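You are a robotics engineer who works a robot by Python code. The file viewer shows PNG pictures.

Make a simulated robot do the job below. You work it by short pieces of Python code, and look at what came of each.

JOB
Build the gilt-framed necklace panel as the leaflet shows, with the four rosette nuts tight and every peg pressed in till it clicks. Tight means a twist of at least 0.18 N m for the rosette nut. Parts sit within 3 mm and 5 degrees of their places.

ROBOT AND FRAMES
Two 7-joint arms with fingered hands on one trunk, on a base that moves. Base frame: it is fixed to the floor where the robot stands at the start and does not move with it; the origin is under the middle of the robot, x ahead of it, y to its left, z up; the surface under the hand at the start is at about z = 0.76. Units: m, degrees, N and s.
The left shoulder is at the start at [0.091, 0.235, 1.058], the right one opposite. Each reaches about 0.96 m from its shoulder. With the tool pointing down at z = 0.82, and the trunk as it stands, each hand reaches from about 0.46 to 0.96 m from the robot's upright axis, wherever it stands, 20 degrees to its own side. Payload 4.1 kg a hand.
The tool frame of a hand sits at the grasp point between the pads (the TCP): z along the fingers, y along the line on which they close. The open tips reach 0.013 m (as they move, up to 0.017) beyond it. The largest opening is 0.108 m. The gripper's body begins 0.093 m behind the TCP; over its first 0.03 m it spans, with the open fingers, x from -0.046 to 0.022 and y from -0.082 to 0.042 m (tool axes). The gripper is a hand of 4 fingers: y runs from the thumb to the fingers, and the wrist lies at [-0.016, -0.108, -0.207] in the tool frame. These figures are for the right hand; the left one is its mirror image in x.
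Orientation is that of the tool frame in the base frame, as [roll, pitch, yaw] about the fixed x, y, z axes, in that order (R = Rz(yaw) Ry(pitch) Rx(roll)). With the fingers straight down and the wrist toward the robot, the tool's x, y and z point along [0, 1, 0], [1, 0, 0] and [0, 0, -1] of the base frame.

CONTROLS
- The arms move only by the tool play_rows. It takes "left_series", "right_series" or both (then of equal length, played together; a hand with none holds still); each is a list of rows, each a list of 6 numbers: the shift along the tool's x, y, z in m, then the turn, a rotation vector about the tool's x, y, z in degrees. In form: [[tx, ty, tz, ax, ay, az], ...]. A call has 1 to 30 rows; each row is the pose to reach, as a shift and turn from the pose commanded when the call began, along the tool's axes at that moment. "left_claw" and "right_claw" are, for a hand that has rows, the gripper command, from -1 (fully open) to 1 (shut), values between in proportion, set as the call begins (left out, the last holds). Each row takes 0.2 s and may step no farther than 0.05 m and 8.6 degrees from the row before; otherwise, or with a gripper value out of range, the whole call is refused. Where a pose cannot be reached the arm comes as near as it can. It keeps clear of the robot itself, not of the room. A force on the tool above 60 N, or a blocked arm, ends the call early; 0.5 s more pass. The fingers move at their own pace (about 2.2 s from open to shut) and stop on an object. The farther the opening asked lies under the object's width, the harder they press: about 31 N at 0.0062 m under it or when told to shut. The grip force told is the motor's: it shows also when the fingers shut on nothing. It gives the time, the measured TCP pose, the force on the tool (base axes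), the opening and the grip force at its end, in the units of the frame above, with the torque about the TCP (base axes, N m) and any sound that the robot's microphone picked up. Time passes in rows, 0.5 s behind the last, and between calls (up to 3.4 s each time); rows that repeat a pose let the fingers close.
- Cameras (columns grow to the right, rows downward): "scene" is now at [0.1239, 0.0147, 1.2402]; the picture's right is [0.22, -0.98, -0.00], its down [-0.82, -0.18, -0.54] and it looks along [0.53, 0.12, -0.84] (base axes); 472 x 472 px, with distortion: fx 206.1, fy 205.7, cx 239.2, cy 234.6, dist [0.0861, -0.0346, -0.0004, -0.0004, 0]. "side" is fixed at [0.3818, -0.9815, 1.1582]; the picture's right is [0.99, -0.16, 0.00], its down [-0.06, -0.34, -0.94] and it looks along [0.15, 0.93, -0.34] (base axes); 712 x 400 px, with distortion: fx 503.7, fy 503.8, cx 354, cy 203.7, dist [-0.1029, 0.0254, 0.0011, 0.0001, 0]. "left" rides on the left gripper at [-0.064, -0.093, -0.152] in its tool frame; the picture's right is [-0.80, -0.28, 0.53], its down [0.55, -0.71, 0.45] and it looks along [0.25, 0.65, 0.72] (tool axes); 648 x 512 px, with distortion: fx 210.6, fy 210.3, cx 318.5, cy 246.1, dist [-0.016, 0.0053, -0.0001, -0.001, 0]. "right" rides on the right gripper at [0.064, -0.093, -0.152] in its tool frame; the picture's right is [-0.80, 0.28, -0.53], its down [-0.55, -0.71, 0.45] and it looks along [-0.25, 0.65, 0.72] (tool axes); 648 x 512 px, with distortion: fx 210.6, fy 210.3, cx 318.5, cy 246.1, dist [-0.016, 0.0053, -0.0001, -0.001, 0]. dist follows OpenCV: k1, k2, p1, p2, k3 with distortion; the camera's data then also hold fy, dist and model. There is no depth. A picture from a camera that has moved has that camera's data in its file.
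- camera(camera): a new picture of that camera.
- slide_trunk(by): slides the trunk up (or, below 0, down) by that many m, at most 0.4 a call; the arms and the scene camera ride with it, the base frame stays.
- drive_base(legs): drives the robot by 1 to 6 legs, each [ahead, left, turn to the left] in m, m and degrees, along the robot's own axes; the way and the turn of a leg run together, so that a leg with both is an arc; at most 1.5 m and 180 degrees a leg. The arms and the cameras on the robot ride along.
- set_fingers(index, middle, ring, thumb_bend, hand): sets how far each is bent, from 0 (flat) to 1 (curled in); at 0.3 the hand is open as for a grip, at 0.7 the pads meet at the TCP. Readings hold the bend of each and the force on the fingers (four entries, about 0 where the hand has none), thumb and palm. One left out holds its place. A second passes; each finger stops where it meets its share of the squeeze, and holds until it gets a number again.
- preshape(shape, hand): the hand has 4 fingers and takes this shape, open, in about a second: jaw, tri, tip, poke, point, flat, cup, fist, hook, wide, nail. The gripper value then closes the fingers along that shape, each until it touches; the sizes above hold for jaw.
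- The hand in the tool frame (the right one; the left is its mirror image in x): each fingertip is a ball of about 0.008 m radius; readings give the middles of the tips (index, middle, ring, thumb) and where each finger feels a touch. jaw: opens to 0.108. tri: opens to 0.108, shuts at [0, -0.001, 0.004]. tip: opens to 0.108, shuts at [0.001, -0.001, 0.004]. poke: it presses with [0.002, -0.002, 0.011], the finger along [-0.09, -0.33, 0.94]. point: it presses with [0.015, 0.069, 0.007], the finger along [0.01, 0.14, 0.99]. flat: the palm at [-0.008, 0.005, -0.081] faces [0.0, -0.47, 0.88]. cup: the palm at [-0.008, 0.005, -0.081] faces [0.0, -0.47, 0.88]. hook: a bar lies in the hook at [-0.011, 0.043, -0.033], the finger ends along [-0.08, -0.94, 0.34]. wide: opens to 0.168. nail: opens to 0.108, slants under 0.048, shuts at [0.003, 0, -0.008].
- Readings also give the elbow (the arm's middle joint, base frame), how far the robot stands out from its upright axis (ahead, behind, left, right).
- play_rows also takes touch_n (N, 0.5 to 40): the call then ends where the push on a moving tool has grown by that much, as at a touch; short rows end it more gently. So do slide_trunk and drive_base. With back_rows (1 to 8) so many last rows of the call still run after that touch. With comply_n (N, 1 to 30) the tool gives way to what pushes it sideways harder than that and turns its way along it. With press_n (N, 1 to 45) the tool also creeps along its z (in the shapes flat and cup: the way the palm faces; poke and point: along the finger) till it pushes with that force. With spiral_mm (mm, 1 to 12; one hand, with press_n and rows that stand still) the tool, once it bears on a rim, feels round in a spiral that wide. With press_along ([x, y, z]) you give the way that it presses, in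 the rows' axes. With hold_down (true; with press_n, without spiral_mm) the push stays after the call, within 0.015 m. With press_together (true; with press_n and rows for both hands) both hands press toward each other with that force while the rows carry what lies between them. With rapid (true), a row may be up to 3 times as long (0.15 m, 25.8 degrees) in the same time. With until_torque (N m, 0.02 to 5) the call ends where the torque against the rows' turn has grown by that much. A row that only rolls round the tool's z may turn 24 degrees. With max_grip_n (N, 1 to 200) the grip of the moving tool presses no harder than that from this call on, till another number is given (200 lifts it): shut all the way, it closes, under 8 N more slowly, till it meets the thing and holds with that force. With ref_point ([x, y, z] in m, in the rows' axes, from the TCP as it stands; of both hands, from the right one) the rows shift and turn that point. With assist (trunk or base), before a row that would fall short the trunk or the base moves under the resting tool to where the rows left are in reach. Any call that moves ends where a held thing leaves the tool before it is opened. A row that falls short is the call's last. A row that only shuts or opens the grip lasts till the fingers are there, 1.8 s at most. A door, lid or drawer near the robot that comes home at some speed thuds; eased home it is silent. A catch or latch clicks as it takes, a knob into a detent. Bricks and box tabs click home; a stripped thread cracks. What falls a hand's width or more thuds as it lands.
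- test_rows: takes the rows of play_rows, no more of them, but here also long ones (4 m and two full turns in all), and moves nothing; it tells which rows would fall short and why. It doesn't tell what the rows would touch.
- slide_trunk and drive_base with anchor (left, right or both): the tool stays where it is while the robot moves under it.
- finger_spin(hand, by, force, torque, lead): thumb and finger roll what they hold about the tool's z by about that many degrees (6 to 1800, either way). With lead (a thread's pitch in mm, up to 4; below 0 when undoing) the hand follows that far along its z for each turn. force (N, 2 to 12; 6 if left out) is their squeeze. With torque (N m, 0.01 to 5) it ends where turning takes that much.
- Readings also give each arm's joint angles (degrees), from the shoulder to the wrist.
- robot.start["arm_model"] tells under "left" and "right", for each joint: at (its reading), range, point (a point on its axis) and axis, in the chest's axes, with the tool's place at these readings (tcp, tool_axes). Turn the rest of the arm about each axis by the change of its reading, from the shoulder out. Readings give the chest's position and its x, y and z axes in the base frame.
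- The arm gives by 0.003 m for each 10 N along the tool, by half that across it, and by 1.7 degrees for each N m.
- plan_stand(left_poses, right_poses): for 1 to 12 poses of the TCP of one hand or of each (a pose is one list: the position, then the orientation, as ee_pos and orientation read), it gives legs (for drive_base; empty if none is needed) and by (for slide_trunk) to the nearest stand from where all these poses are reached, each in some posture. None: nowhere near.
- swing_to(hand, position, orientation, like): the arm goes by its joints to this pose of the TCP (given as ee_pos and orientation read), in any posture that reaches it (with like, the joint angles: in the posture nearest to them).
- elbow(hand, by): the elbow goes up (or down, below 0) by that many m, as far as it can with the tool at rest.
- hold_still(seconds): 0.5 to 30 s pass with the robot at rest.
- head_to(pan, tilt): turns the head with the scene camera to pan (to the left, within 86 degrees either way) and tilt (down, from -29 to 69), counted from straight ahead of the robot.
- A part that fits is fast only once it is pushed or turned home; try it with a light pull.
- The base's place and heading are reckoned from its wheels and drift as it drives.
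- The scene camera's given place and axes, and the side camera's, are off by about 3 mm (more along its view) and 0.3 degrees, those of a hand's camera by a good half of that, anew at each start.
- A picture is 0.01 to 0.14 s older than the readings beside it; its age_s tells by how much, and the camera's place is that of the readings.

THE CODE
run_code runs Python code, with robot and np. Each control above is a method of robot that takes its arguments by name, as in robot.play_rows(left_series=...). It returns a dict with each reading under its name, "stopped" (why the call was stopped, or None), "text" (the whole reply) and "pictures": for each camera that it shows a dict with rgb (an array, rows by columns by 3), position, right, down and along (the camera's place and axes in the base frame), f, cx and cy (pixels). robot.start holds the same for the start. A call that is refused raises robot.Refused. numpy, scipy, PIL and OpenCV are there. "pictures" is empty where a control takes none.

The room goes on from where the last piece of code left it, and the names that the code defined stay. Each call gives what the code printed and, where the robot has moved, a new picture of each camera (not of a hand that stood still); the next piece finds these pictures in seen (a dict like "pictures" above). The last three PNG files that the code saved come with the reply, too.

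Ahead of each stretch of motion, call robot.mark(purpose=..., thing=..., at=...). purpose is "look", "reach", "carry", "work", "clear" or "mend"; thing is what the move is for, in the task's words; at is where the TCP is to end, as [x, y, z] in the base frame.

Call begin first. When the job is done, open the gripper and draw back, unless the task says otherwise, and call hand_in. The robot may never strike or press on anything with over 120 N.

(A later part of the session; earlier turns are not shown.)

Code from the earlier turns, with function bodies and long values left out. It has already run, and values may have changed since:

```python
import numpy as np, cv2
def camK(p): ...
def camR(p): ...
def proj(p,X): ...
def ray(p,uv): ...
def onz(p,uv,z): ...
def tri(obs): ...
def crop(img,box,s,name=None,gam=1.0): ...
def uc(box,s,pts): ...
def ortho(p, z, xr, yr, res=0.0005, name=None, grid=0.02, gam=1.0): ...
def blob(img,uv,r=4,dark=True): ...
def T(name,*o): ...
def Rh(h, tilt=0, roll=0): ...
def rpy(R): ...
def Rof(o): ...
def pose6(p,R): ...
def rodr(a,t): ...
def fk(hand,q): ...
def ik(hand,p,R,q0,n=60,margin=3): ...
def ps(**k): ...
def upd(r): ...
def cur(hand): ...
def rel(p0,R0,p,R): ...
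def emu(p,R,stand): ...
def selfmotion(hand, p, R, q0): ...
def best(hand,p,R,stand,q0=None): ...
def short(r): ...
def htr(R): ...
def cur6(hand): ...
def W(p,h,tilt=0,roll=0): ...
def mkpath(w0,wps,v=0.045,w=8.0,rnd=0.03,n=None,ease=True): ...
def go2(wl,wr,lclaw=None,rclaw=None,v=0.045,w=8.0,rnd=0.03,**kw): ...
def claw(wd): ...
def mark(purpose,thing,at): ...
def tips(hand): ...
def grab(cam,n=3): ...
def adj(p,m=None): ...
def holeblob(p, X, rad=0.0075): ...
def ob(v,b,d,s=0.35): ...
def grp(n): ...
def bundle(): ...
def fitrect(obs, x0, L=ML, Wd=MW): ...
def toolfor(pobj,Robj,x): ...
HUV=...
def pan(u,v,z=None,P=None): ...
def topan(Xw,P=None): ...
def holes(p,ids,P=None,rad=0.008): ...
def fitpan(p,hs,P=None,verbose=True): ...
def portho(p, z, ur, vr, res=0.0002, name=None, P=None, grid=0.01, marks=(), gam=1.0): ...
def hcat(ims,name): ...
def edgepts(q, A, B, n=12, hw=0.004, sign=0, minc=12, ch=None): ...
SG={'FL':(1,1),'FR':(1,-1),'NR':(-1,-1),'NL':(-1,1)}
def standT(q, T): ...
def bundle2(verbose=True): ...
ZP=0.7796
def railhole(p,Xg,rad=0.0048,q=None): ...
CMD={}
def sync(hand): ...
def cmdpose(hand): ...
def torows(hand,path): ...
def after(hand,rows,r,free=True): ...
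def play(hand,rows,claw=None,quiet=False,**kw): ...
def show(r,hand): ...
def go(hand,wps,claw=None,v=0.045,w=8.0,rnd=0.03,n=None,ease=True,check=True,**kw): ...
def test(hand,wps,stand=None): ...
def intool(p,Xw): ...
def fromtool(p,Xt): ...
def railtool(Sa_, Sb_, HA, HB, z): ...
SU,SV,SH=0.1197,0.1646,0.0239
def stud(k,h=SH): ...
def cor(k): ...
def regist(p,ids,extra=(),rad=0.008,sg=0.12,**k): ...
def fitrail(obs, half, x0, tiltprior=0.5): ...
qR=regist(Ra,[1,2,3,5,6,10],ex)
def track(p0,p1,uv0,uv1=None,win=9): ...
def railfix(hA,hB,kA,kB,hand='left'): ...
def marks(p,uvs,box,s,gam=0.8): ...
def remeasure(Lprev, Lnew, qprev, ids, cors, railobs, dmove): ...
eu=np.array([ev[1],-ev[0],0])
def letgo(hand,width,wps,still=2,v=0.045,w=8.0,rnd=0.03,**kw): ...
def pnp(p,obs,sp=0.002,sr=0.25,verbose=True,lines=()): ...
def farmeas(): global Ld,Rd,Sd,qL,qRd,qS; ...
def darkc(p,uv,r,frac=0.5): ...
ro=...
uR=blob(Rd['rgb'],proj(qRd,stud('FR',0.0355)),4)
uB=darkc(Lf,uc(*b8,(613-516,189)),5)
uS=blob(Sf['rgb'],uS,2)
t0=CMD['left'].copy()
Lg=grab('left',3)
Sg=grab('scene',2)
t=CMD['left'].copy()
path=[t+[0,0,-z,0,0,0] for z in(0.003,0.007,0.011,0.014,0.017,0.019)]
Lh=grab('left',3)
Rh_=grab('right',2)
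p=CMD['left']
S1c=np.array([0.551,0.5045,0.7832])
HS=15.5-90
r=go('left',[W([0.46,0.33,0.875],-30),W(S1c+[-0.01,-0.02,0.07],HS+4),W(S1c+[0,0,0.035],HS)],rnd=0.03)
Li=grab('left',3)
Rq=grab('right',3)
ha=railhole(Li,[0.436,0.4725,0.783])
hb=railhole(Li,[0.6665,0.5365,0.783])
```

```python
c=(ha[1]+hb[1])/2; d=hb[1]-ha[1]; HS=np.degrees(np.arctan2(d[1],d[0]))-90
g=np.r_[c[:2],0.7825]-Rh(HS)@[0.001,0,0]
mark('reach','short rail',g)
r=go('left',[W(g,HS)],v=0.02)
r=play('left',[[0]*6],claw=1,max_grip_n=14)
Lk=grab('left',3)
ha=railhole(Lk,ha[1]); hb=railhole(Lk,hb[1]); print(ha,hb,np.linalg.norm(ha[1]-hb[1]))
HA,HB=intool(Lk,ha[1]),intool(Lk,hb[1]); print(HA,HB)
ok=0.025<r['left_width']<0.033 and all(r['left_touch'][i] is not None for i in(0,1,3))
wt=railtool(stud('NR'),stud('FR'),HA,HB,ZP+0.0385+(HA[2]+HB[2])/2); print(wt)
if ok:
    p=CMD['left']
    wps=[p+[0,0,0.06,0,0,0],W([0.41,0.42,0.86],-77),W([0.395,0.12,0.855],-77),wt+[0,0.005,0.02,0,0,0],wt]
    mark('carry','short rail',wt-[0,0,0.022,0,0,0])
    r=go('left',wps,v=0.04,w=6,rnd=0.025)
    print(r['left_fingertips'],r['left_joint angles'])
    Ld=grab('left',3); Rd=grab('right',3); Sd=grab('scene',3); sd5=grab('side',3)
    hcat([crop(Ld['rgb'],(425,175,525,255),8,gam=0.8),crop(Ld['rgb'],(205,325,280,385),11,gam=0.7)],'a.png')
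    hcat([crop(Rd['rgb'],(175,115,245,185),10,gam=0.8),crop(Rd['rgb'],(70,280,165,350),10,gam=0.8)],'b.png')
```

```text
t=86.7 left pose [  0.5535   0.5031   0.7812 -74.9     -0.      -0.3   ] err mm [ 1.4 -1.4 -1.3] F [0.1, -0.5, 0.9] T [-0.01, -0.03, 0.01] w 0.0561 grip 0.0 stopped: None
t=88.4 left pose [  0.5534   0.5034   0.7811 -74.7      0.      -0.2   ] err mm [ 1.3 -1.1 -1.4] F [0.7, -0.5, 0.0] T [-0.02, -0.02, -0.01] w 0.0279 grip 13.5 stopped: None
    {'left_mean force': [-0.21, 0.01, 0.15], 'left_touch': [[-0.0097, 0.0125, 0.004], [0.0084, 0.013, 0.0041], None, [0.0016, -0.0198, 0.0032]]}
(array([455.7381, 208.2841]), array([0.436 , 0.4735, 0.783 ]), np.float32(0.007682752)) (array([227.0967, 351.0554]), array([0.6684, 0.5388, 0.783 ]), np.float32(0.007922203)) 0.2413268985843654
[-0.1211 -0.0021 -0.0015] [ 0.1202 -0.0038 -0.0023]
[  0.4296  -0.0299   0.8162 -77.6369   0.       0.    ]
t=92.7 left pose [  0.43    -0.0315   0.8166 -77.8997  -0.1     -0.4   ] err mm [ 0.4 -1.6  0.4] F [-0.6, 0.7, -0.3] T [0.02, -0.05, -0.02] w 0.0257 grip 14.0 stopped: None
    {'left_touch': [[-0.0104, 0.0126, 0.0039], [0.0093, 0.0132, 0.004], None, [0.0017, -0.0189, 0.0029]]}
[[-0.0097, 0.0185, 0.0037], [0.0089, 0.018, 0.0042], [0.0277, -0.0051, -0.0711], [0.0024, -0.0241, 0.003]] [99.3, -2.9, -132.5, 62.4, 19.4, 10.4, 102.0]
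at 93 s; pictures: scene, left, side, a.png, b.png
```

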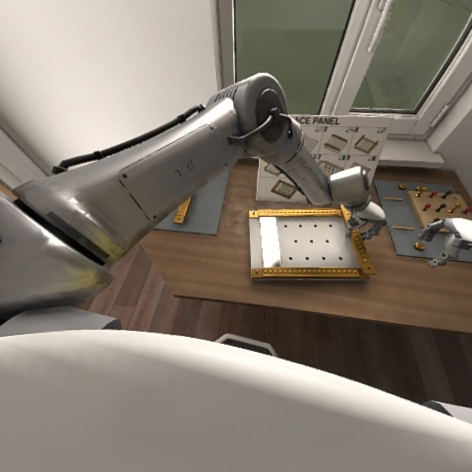

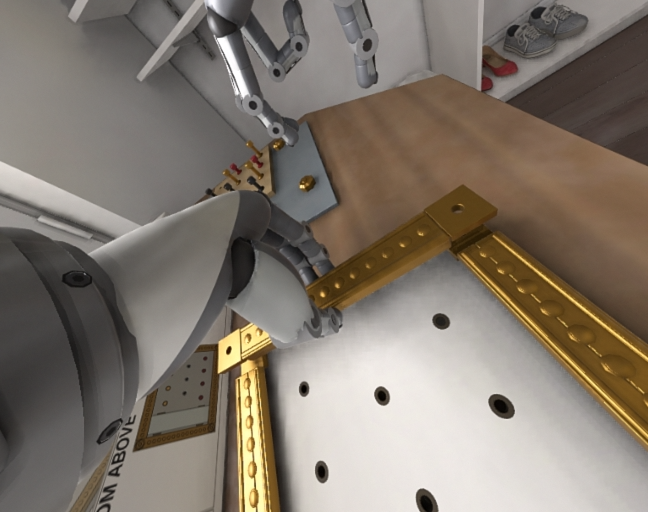

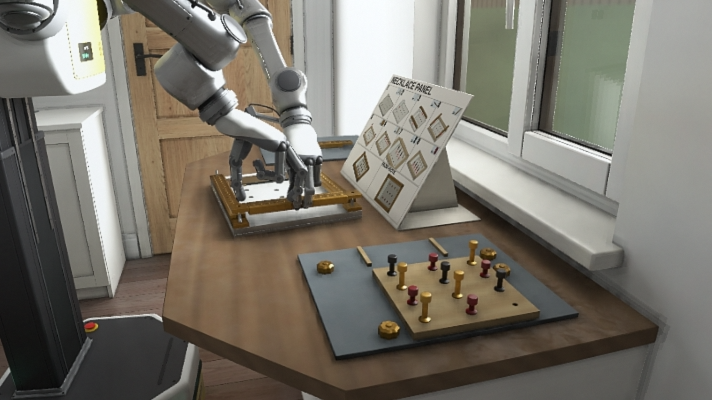

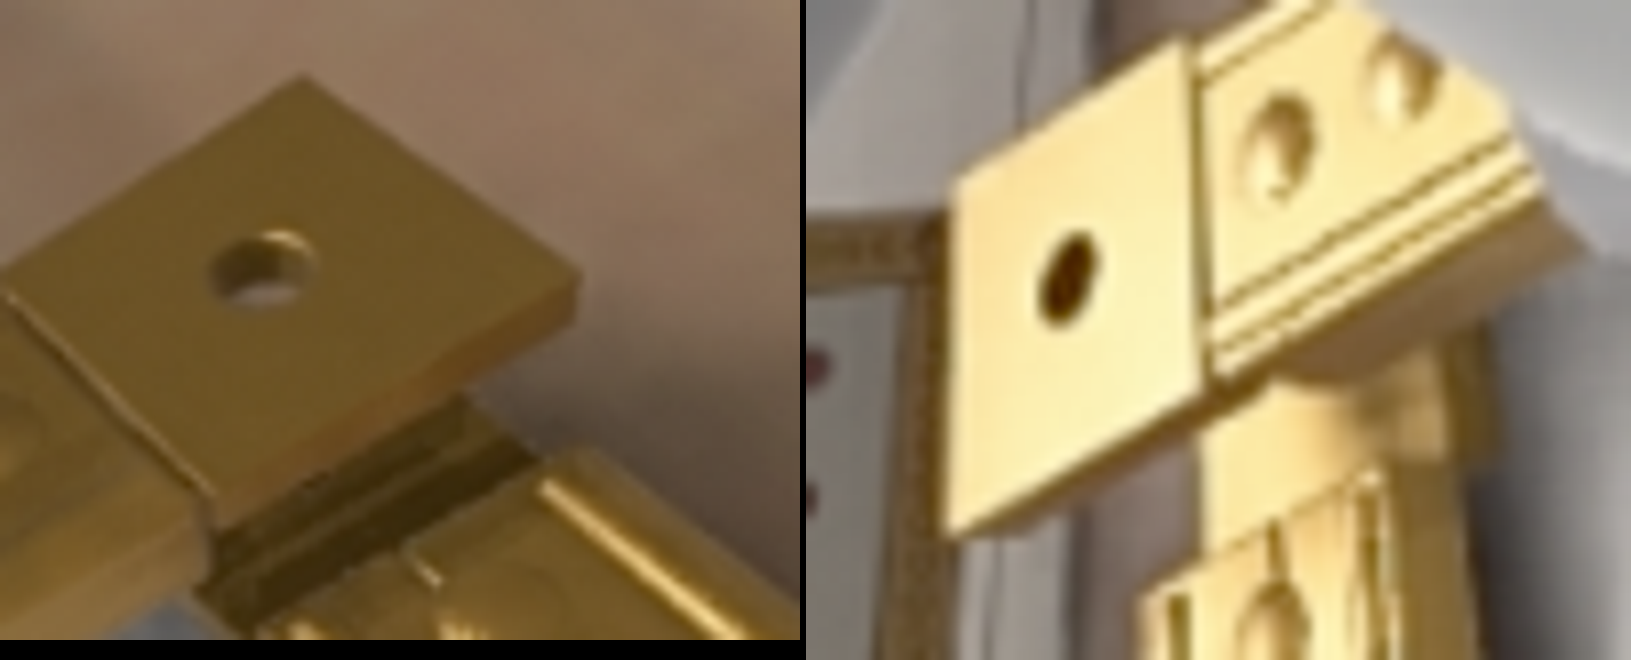

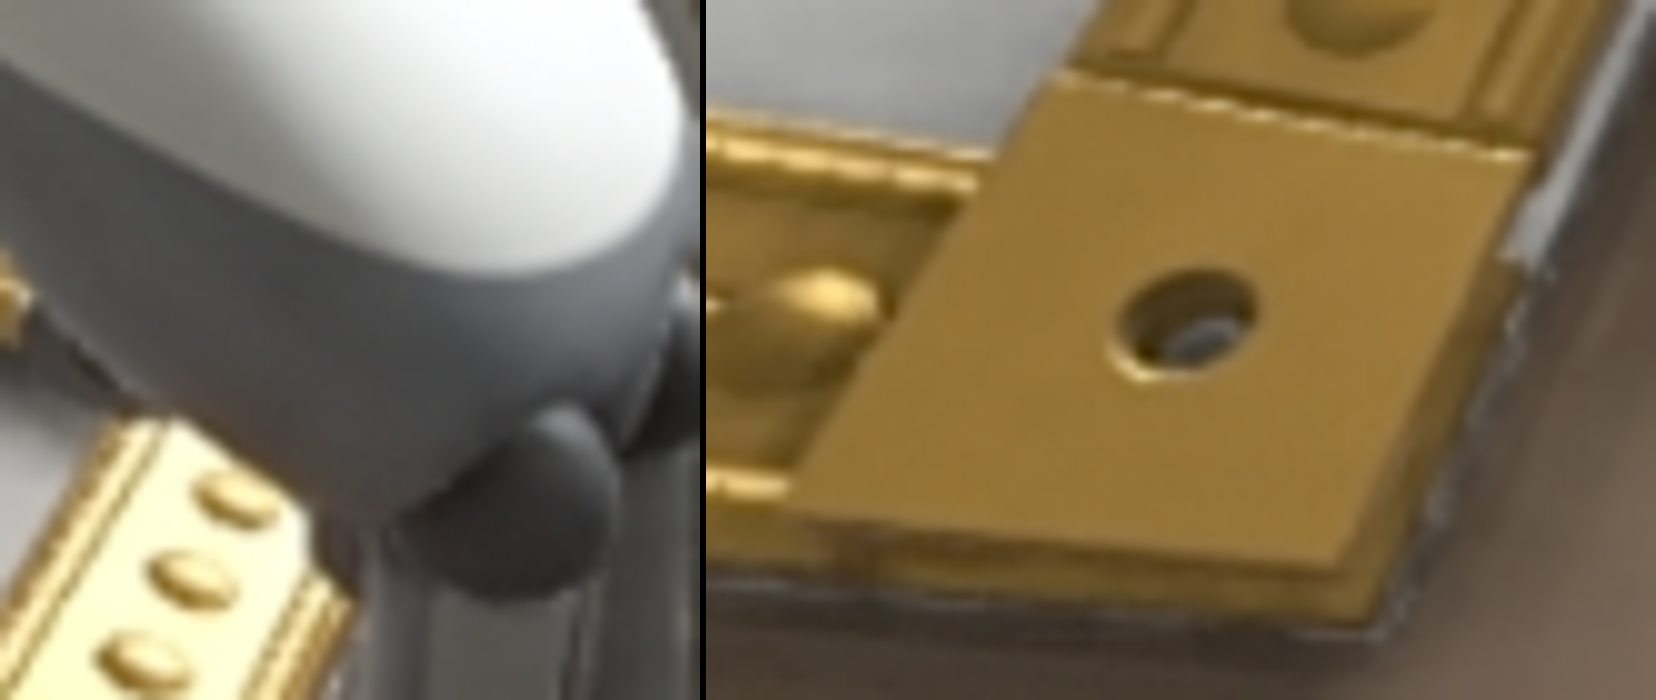

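```python
qL=regist(Ld,[2,3,6,10])
for k in range(11): print(k,np.round(proj(qL,pan(*HUV[k]))))
qL=regist(Ld,[2,3,6,9,10]+[])
qRd=regist(Rd,[1,2,5,6,10])
bA=((425,175),8); bB=((205,325),11); bR=((70,280),10)
ro=[((-SU,0,0),uc(*bA,(262,269)),0.25),((SU,0,0),darkc(Ld,uc(*bB,(1068-806,279)),6),0.2),((-SU-0.016,-0.016,0),uc(*bA,(303,71)),0.4),((-SU-0.016,0.016,0),uc(*bA,(585,270)),0.4),((SU+0.016,-0.016,0),uc(*bB,(952-806,184)),0.5),((SU+0.016,0.016,0),uc(*bB,(948-806,536)),0.5)]
o=[(qL,*a) for a in ro]+[(qRd,(-SU,0,0),uc(*bR,(1187-706,322)),0.2),(qRd,(-SU-0.016,-0.016,0),uc(*bR,(1338-706,565)),0.4),(qRd,(-SU-0.016,0.016,0),uc(*bR,(783-706,510)),0.4)]
hA,hB=fitrail(o,SU,np.array([0,-SV,0.818,0,0,0]))
fx=railfix(hA,hB,'NR','FR')
```

```text
left pnp shift mm [ 1.46 -0.09 -0.57] rot [0.03 0.05 0.09] res px [-0.03 -0.02  0.04  0.04 -0.01  0.01  0.   -0.02] lines/sig []
  holes [2, 3, 6, 10]
0 [ 421. 1008.]
1 [349. 608.]
2 [321. 471.]
3 [304. 388.]
4 [525. 742.]
5 [426. 503.]
6 [381. 395.]
7 [1650. 1880.]
8 [623. 573.]
9 [501. 406.]
10 [441. 321.]
left pnp shift mm [ 1.53 -0.05 -0.51] rot [0.03 0.08 0.08] res px [-0.03 -0.02  0.04  0.04 -0.    0.    0.01  0.01 -0.01 -0.02] lines/sig []
  holes [2, 3, 6, 9, 10]
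right pnp shift mm [ 6.62 -0.02 -2.86] rot [-0.15  0.01  2.37] res px [-0.17  0.04  3.94 -0.03 -0.03 -0.01] lines/sig []
  holes [2, 6, 10]
rail [ 0.0023 -0.1682  0.8168 -0.3536  1.4019 -0.2926] res px [-4.86  0.28 -0.14  0.02 -4.71 -0.28 -5.3  -0.06  0.4  -0.04  0.14  0.05 -0.02  0.43 -1.54  2.18 -2.88 -0.04]
  hole uv [-117.36 -167.41] h 40.1
  hole uv [ 121.97 -168.89] h 34.3
errors mm A [ 2.34 -2.81] B [ 2.27 -4.29] turn 0.35
at 93 s; pictures: none, as the robot has not moved
```

```python
hh=holes(dict(qR,rgb=Rd['rgb']),[2,10]); print({i:np.round(uv-proj(qR,pan(*HUV[i])),2) for i,uv in hh.items()})
def rview(p,ids=(2,10)):
    q=dict(qR,rgb=p['rgb']); hh=holes(q,ids)
    return pnp(q,[(pan(*HUV[i]),uv,0.1) for i,uv in hh.items()],sp=0.0007,sr=0.05)
qRd=rview(Rd)
o=[(qL,*a) for a in ro]+[(qRd,(-SU,0,0),uc(*bR,(1187-706,322)),0.2),(qRd,(-SU-0.016,-0.016,0),uc(*bR,(1338-706,565)),0.4),(qRd,(-SU-0.016,0.016,0),uc(*bR,(783-706,510)),0.4)]
hA,hB=fitrail(o,SU,np.array([0,-SV,0.818,0,0,0]))
fx=railfix(hA,hB,'NR','FR')
```

```text
{2: array([6.36, 0.1 ]), 10: array([-0.29,  0.41])}
none pnp shift mm [ 5.42 -0.5  -3.65] rot [-0.02 -0.01  2.04] res px [-0.16  0.03  0.1  -0.02] lines/sig []
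rail [ 0.0022 -0.1679  0.817  -0.4461  1.4716 -0.1636] res px [-4.41  0.3  -0.13  0.02 -4.2  -0.34 -4.65 -0.04  0.46 -0.07  0.11  0.04 -0.02  0.25 -1.27  2.15 -3.26  0.06]
  hole uv [-117.41 -166.99] h 40.5
  hole uv [ 121.9  -168.86] h 34.3
errors mm A [ 2.29 -2.39] B [ 2.2  -4.26] turn 0.45
at 93 s; pictures: none, as the robot has not moved
```

```python
hh=holes(dict(qR,rgb=Rd['rgb']),[6,10]); print({i:np.round(uv-proj(qR,pan(*HUV[i])),2) for i,uv in hh.items()})
qRd=rview(Rd,(6,10))
o=[(qL,*a) for a in ro]+[(qRd,(-SU,0,0),uc(*bR,(1187-706,322)),0.2),(qRd,(-SU-0.016,-0.016,0),uc(*bR,(1338-706,565)),0.4),(qRd,(-SU-0.016,0.016,0),uc(*bR,(783-706,510)),0.4)]
hA,hB=fitrail(o,SU,np.array([0,-SV,0.818,0,0,0]))
fx=railfix(hA,hB,'NR','FR')
marks(Rd,[proj(qRd,pan(*h)) for h in HUV]+[proj(qRd,stud('NR'))],(0,90,260,360),4).save('a.png')
```

```text
{6: array([-0.18,  0.15]), 10: array([-0.29,  0.41])}
none pnp shift mm [ 0.47  0.21 -0.3 ] rot [-0.   -0.    0.01] res px [-0.03  0.05  0.02 -0.05] lines/sig []
rail [ 0.0002 -0.1667  0.8175 -0.5334  0.9188 -0.1633] res px [-0.25  0.23 -0.06  0.   -0.12 -0.41  0.17  0.07  0.32 -0.23 -0.09  0.27  0.14 -0.04 -0.1   0.71 -1.56  0.32]
  hole uv [-119.52 -165.63] h 39.8
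  hole uv [ 119.84 -167.86] h 35.9
errors mm A [ 0.18 -1.03] B [ 0.14 -3.26] turn 0.53
at 93 s; pictures: a.png
```

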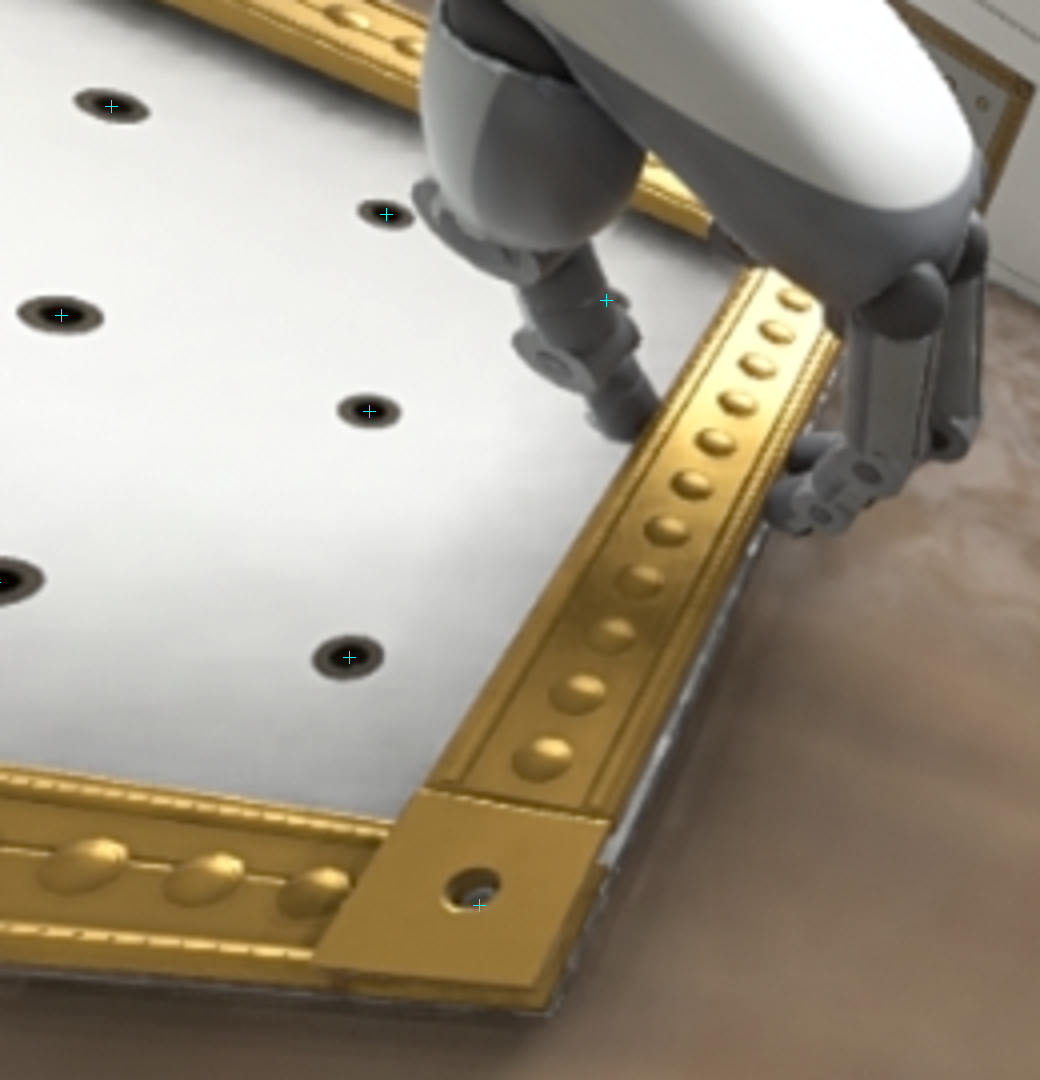

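```python
fx[5]=0.7; fx[2]=-0.002
r=play('left',torows('left',[CMD['left']+fx*k for k in(0.5,0.9,1.0)]),touch_n=4)
def shortmeas(kA,kB,ids,useR=True,z=0.8155):
    global Ld,Rd,qL,qRd,ro,uR
    Lp=Ld; Ld=grab('left',3); qL=regist(Ld,ids)
    d0=track(Lp,Ld,[ro[0][1]],None,25)[0]-ro[0][1]; uB=darkc(Ld,ro[1][1],6); d1=uB-ro[1][1]; print('in-hand shift px',d0,d1)
    ro=[(l,uv+(d0 if l[0]<0 else d1),s_) for l,uv,s_ in ro]
    o=[(qL,*a) for a in ro]; ims=[marks(Ld,[a[1] for a in ro],(425,175,525,255),6),marks(Ld,[a[1] for a in ro],(205,325,280,385),8)]
    if useR:
        Rd=grab('right',3); qRd=rview(Rd,(6,10)); uR=darkc(Rd,proj(qRd,stud('NR',z-ZP)),11,0.7); o.append((qRd,(-SU,0,0),uR,0.3)); ims.append(marks(Rd,[uR],(90,290,150,335),10))
    hA,hB=fitrail(o,SU,np.array([0,SG[kA][1]*SV,z,0,0,0]))
    hcat(ims,'a.png'); return railfix(hA,hB,kA,kB),hA,hB
fx,hA,hB=shortmeas('NR','FR',[2,3,6,9,10])
```

```text
t=93.8 left pose [  0.4285  -0.0291   0.8135 -77.3007  -0.2      0.4   ] err mm [-0.5 -1.2 -0.7] F [0.2, 0.4, -1.0] T [-0.01, -0.01, 0.02] w 0.0259 grip 14.3 stopped: None
    {'left_touch': [[-0.0096, 0.0128, 0.0033], [0.0096, 0.0137, 0.0046], None, [0.0015, -0.0185, 0.0031]]}
left pnp shift mm [-0.14 -1.05 -1.03] rot [0.01 0.03 0.14] res px [-0.02 -0.03  0.03  0.15 -0.07 -0.03 -0.   -0.02  0.07  0.  ] lines/sig []
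  holes [2, 3, 6, 9, 10]
in-hand shift px [1.5138 1.4259] [-0.3904  0.1982]
none pnp shift mm [ 0.4  -0.08 -0.54] rot [-0.01  0.    0.  ] res px [-0.01  0.05  0.01 -0.04] lines/sig []
rail [-0.0008 -0.1639  0.8146 -0.1723 -0.3374  0.2159] res px [-0.45  0.08  0.01 -0.01 -0.32 -0.37  0.    0.1   0.36 -0.32 -0.3   0.34 -1.36  0.88]
  hole uv [-120.48 -163.58] h 34.3
  hole uv [ 118.91 -164.3 ] h 35.7
errors mm A [-0.78  1.02] B [-0.79  0.3 ] turn 0.17
at 94 s; pictures: scene, side, a.png
```

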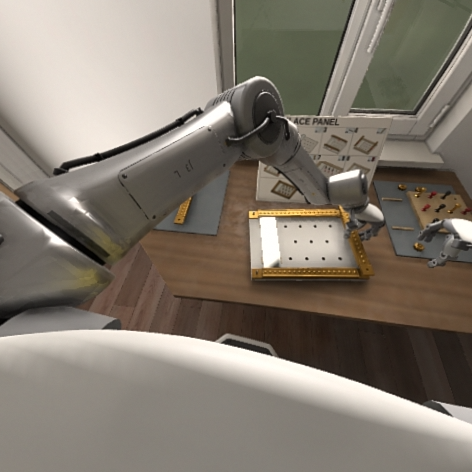

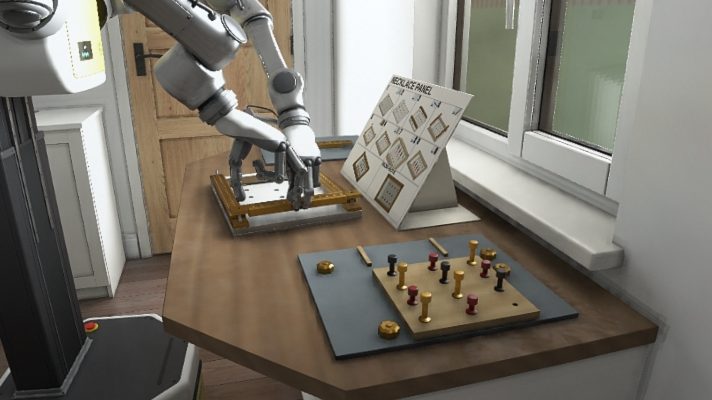

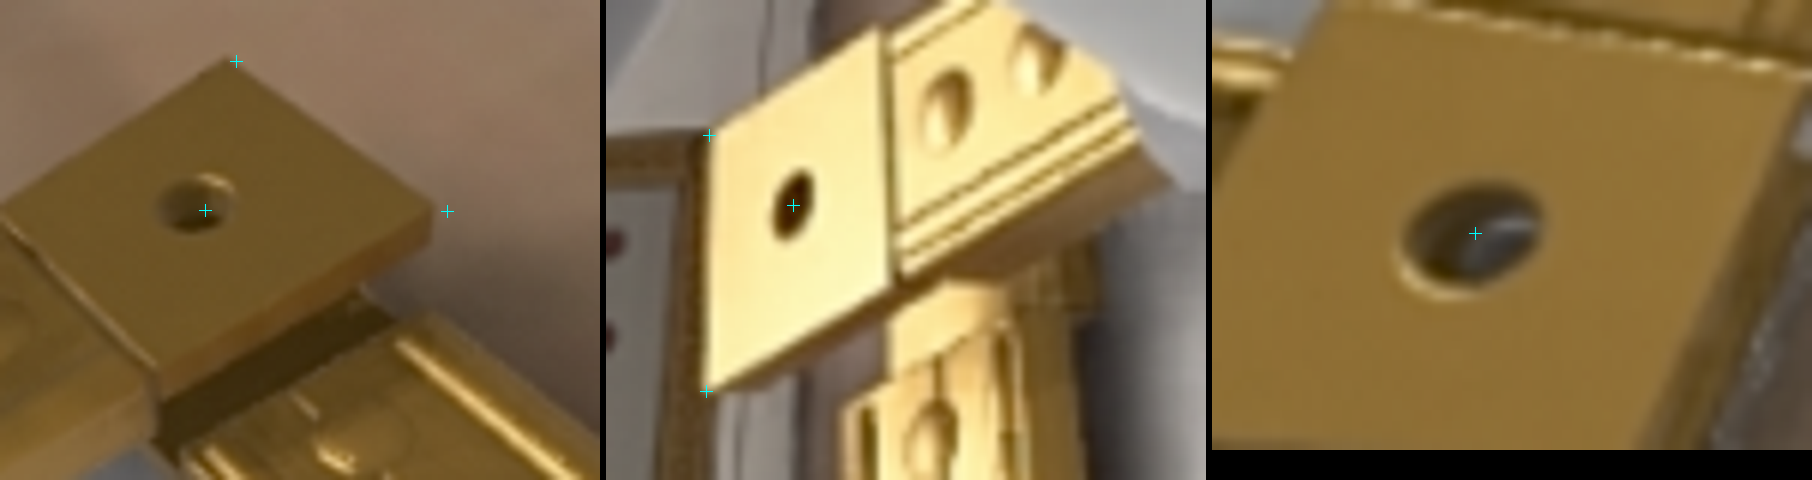

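```python
b6=((425,175),6)
ro[0]=(ro[0][0],uc(*b6,(196,204)),0.25); ro[2]=(ro[2][0],uc(*b6,(228,54)),0.4); ro[3]=(ro[3][0],uc(*b6,(434,204)),0.5)
o=[(qL,*a) for a in ro]+[(qRd,(-SU,0,0),uc((90,290),10,(1473-1212,235)),0.2)]
hA,hB=fitrail(o,SU,np.array([0,-SV,0.8145,0,0,0]))
fx=railfix(hA,hB,'NR','FR')
```

```text
rail [-0.0004 -0.1644  0.8149 -0.0626 -0.0211 -0.0611] res px [-0.11  0.1  -0.02 -0.01 -0.21 -0.23  1.    0.07  0.35 -0.26 -0.14  0.31 -0.    0.04]
  hole uv [-120.09 -164.23] h 35.3
  hole uv [ 119.31 -164.49] h 35.4
errors mm A [-0.39  0.37] B [-0.39  0.11] turn 0.06
at 94 s; pictures: none, as the robot has not moved
```

```python
t=CMD['left']+fx*[1,1,0,1,0,0]
r=play('left',torows('left',[t-[0,0,z,0,0,0] for z in(0.002,0.005,0.009,0.013)]),touch_n=4)
Lf=grab('left',2); Rf=grab('right',2)
hcat([marks(Lf,[a[1] for a in ro],(425,175,525,255),6),marks(Lf,[a[1] for a in ro],(205,325,280,385),8),marks(Rf,[],(90,290,150,335),10)],'a.png')
```

```text
t=95.1 left pose [  0.4295  -0.0307   0.8013 -77.3003  -0.1      0.4   ] err mm [ 0.1 -2.7  0.1] F [0.8, -0.5, -0.9] T [-0.01, 0.01, -0.04] w 0.0248 grip 13.9 stopped: None
    {'left_touch': [[-0.0102, 0.0128, 0.0038], [0.0089, 0.0143, 0.004], None, [0.0023, -0.0189, 0.0034]]}
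at 95 s; pictures: scene, left, side, a.png
```

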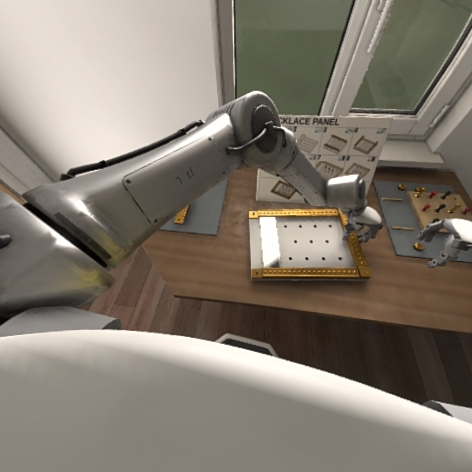

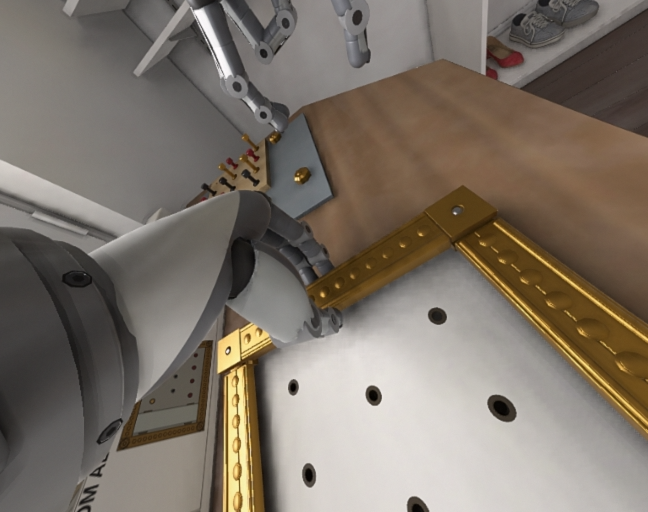

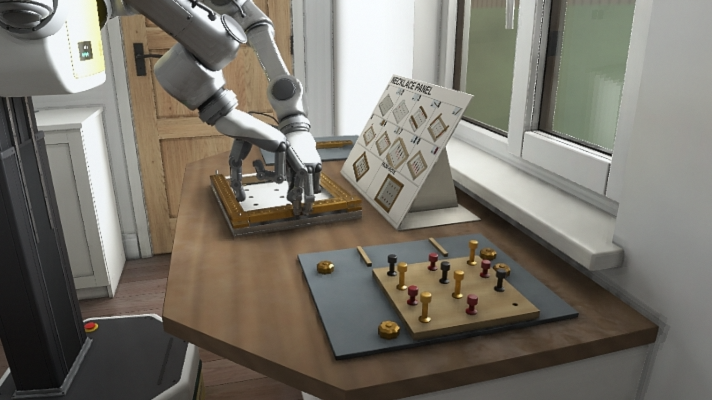

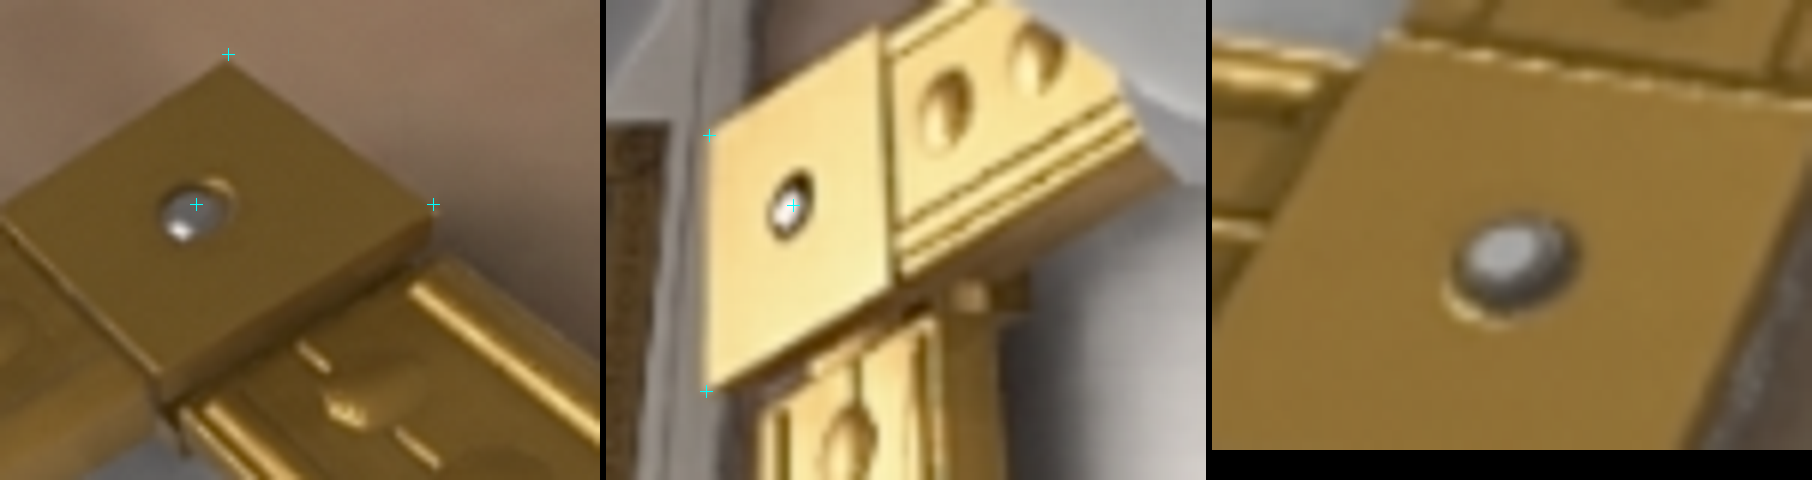

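```python
t=CMD['left'].copy()
r=play('left',torows('left',[t-[0,0,z,0,0,0] for z in(0.003,0.006,0.009,0.011,0.013)]),touch_n=5)
Lf=grab('left',2); Rf=grab('right',2); sd6=grab('side',3)
hcat([marks(Lf,[a[1] for a in ro],(425,175,525,255),6),marks(Lf,[a[1] for a in ro],(205,325,280,385),8),marks(Rf,[],(80,280,160,350),7)],'a.png')
crop(sd6['rgb'],(215,185,375,245),10,'b.png',gam=0.7)
```

```text
t=96.7 left pose [  0.4283  -0.0292   0.7936 -77.3007  -0.2      0.4   ] err mm [0. 0. 0.] F [0.3, 0.3, 1.7] T [-0.01, 0.01, 0.01] w 0.0263 grip 13.5 stopped: stopped in row 5 (left hand): the force on the tool changed by as much as was asked; the commanded pose now lies on the row's line, as far along as the tool got
    {'left_touch': [[-0.0091, 0.0135, 0.0039], [0.0095, 0.013, 0.0053], None, [0.0019, -0.0192, 0.0033]]}
at 97 s; pictures: scene, left, side, a.png, b.png
```

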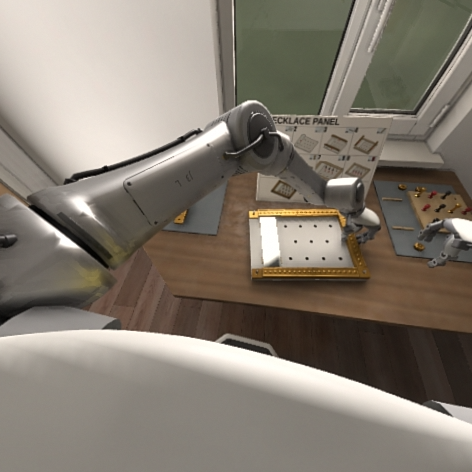

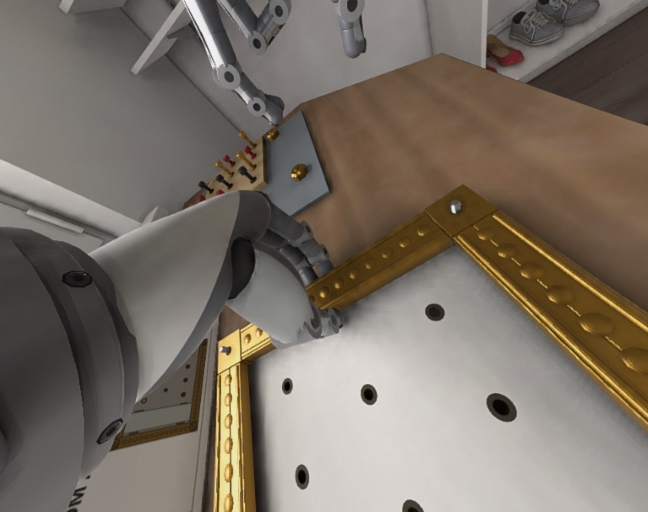

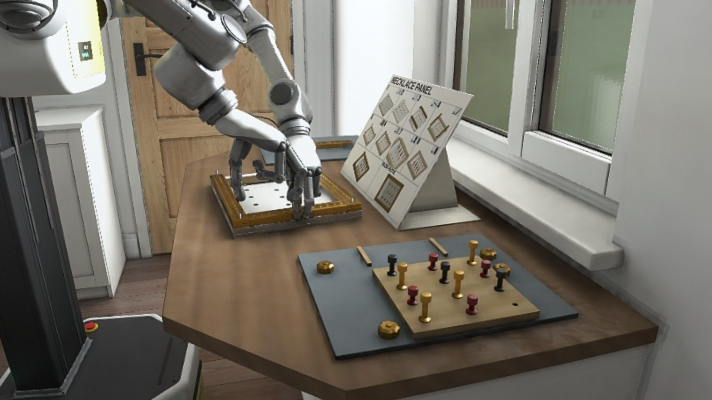

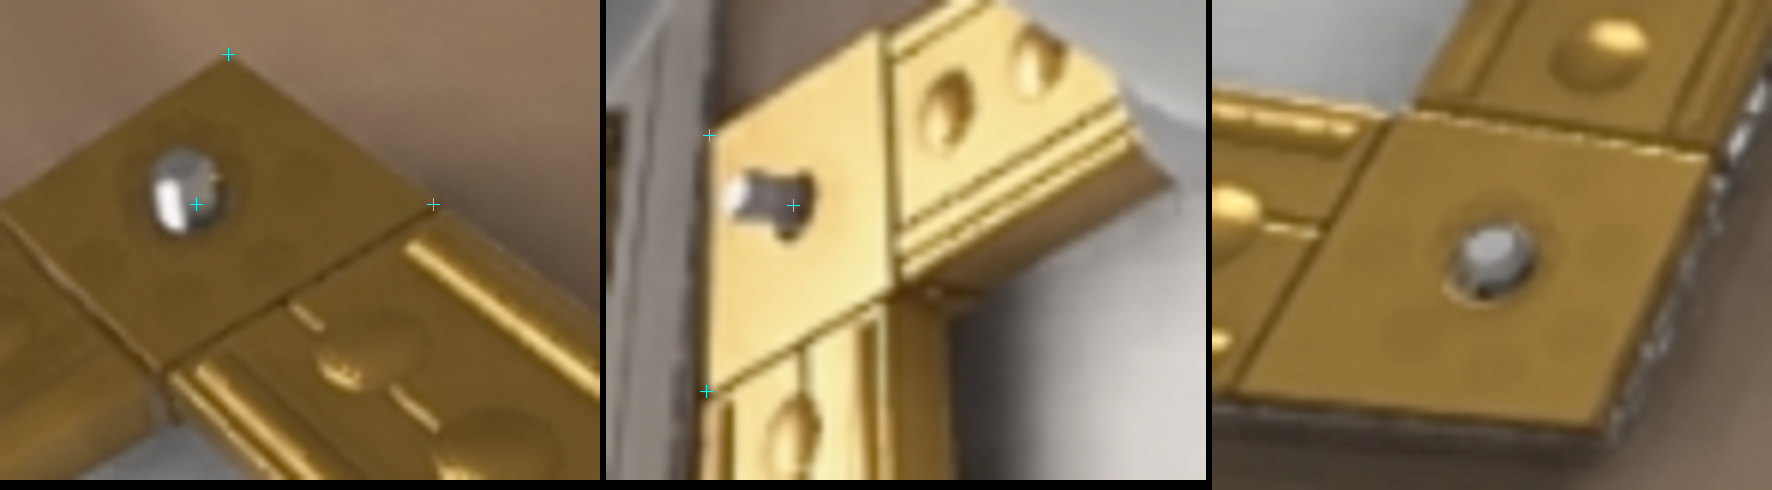

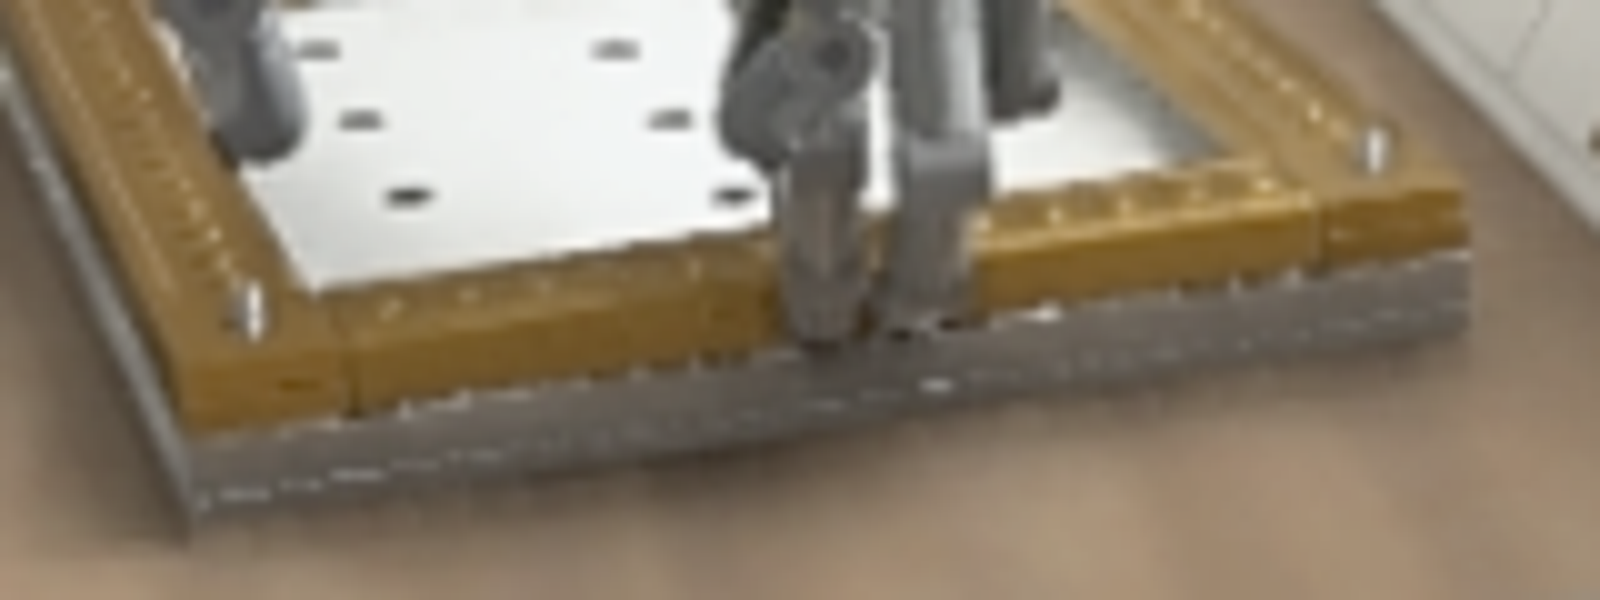

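```python
p=CMD['left']
mark('clear','short rail',p+[0,0,0.04,0,0,0])
r=letgo('left',0.056,[p+[0,0,0.04,0,0,0]],v=0.03)
S2c=np.array([0.510,0.598,0.783]); HS=4.9-90
mark('reach','short rail',S2c+[0,0,0.035])
r=go('left',[W([0.41,0.15,0.865],-77),W([0.44,0.42,0.865],-80),W(S2c+[-0.005,-0.02,0.06],HS),W(S2c+[0,0,0.035],HS)],rnd=0.04)
print(r['left_joint angles'])
Li=grab('left',3)
ha=railhole(Li,[0.391,0.588,0.783]); hb=railhole(Li,[0.630,0.608,0.783]); print(ha,hb,np.linalg.norm(ha[1]-hb[1]))
c=(ha[1]+hb[1])/2; d=hb[1]-ha[1]; HS=np.degrees(np.arctan2(d[1],d[0]))-90
print(c,HS)
if abs(np.linalg.norm(d)-0.2394)<0.004:
    g=np.r_[c[:2],0.7835]-Rh(HS)@[0.001,0,0]; g[:2]+=(CMD['left']-cur6('left'))[:2]*0.5
    mark('reach','short rail',g)
    r=go('left',[W(g,HS)],v=0.02)
    r=play('left',[[0]*6],claw=1,max_grip_n=14)
    Lk=grab('left',3)
    ha=railhole(Lk,ha[1]); hb=railhole(Lk,hb[1]); print(ha,hb,np.linalg.norm(ha[1]-hb[1]))
    HA,HB=intool(Lk,ha[1]),intool(Lk,hb[1]); print(HA,HB)
```

```text
t=99.5 left pose [  0.4273  -0.0297   0.8329 -77.3007  -0.2      0.4   ] err mm [-1.  -0.5 -0.7] F [0.0, 0.9, 0.1] T [0.0, 0.0, -0.05] w 0.0555 grip 0.0 stopped: None
t=103.3 left pose [  0.5089   0.5994   0.8182 -84.6998  -0.2     -0.1   ] err mm [-1.1  1.4  0.2] F [0.7, 0.1, -0.7] T [0.02, 0.0, 0.01] w 0.0555 grip 0.0 stopped: None
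[69.5, 60.7, -109.2, 60.3, -17.7, 53.4, 69.9]
(array([454.2889, 233.0612]), array([0.3913, 0.5879, 0.783 ]), np.float32(0.007624936)) (array([254.3883, 348.6111]), array([0.6307, 0.6074, 0.783 ]), np.float32(0.008022419)) 0.2401727133962037
[0.511  0.5977 0.783 ] -85.33159161219078
t=104.6 left pose [  0.5097   0.5983   0.7862 -85.1998  -0.2     -0.1   ] err mm [-0.9  1.4  2.7] F [0.2, 0.0, -0.7] T [0.0, 0.01, 0.0] w 0.0555 grip 0.1 stopped: None
t=106.7 left pose [  0.5096   0.5983   0.7862 -85.2998  -0.2     -0.1   ] err mm [-1.   1.4  2.7] F [-0.6, 0.5, -0.1] T [-0.02, -0.01, -0.02] w 0.0276 grip 14.3 stopped: None
    {'left_mean force': [-0.02, -0.29, 0.07], 'left_touch': [[-0.0081, 0.0128, 0.0039], [0.0098, 0.0135, 0.004], None, [0.0016, -0.0195, 0.0032]]}
(array([455.0675, 213.8125]), array([0.3898, 0.5912, 0.783 ]), np.float32(0.0076400284)) (array([229.3243, 350.4642]), array([0.6293, 0.6103, 0.783 ]), np.float32(0.007950253)) 0.24027813141393436
[-0.12   -0.0027  0.0034] [ 0.1203 -0.0022  0.003 ]
at 107 s; pictures: scene, left, side
```

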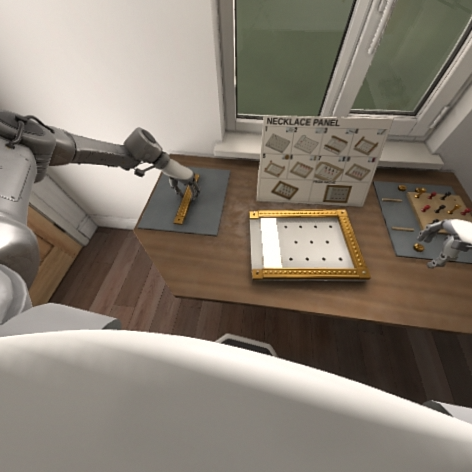

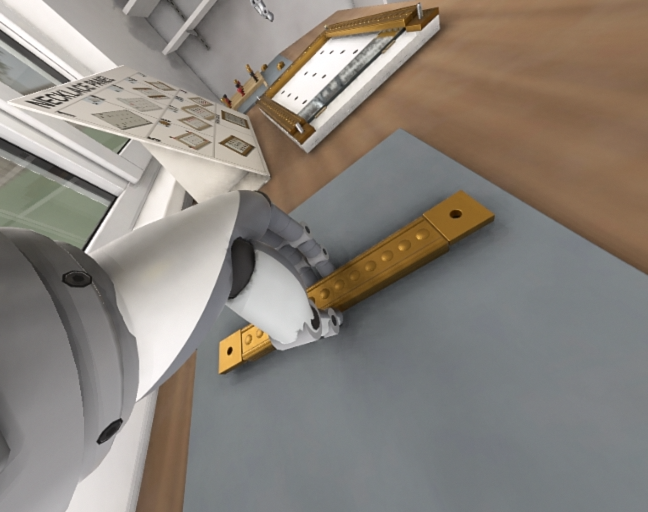

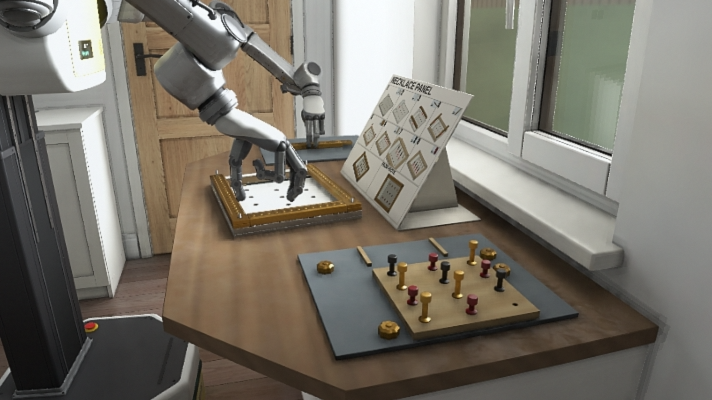

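```python
t=CMD['left'].copy(); t[2]-=0.003
mark('mend','short rail',t)
r=play('left',torows('left',[CMD['left'],t,t]),claw=claw(0.038))
if cur6('left')[2]<0.7845:
    r=play('left',[[0]*6],claw=1,max_grip_n=14)
    Lk=grab('left',3)
    ha=railhole(Lk,ha[1]); hb=railhole(Lk,hb[1]); print(ha,hb,np.linalg.norm(ha[1]-hb[1]))
    HA,HB=intool(Lk,ha[1]),intool(Lk,hb[1]); print(HA,HB)
    sync('left')
    wt=railtool(stud('NL'),stud('FL'),HA,HB,ZP+0.039+(HA[2]+HB[2])/2); print(wt)
    p=CMD['left']
    wps=[p+[0,0,0.06,0,0,0],W([0.385,0.42,0.855],-78),wt+[0,0.005,0.022,0,0,0],wt]
    mark('carry','short rail',wt-[0,0,0.022,0,0,0])
    r=go('left',wps,v=0.04,w=6,rnd=0.025)
    print(r['left_fingertips'],r['left_joint angles'])
    Ld=grab('left',3); Sd=grab('scene',3); sd5=grab('side',3)
    hcat([crop(Ld['rgb'],(425,175,525,275),8,gam=0.8),crop(Ld['rgb'],(205,325,290,395),11,gam=0.7)],'a.png')
    crop(Sd['rgb'],(230,190,310,295),10,'b.png',gam=0.8)
```

```text
t=108.6 left pose [  0.5093   0.5983   0.7832 -85.2998  -0.2     -0.1   ] err mm [-1.3  1.4  2.7] F [-0.8, -1.1, 0.0] T [-0.01, 0.0, 0.01] w 0.0382 grip 0.1 stopped: None
t=109.9 left pose [  0.5093   0.5983   0.783  -85.2999  -0.1     -0.1   ] err mm [-1.3  1.4  2.5] F [-0.5, 0.0, 0.0] T [-0.02, -0.01, 0.01] w 0.0281 grip 13.8 stopped: None
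    {'left_mean force': [0.18, 0.22, -0.07], 'left_touch': [[-0.009, 0.0156, 0.004], [0.009, 0.0152, 0.004], None, [0.0019, -0.0173, 0.0031]]}
(array([453.7186, 209.6329]), array([0.3911, 0.5891, 0.783 ]), np.float32(0.007714005)) (array([227.0032, 349.3921]), array([0.6321, 0.609 , 0.783 ]), np.float32(0.008057895)) 0.2418008241832931
[-0.1186 -0.0005  0.0002] [ 0.1232 -0.0006 -0.0002]
[  0.3537   0.2929   0.8186 -77.2723   0.       0.    ]
t=112.8 left pose [  0.3525   0.2919   0.8151 -76.8997   0.3      0.1   ] err mm [-1.2 -1.  -3.5] F [0.7, 0.6, 0.2] T [-0.03, 0.0, -0.03] w 0.028 grip 13.9 stopped: None
    {'left_touch': [[-0.0105, 0.0144, 0.0039], [0.0086, 0.0153, 0.0039], None, [0.0013, -0.0177, 0.0032]]}
[[-0.0101, 0.0199, 0.0047], [0.0091, 0.0199, 0.0039], [0.0274, -0.0044, -0.0711], [0.0014, -0.0231, 0.0032]] [89.9, 43.9, -129.2, 106.1, -31.4, -3.4, 115.4]
at 113 s; pictures: scene, left, side, a.png, b.png
```

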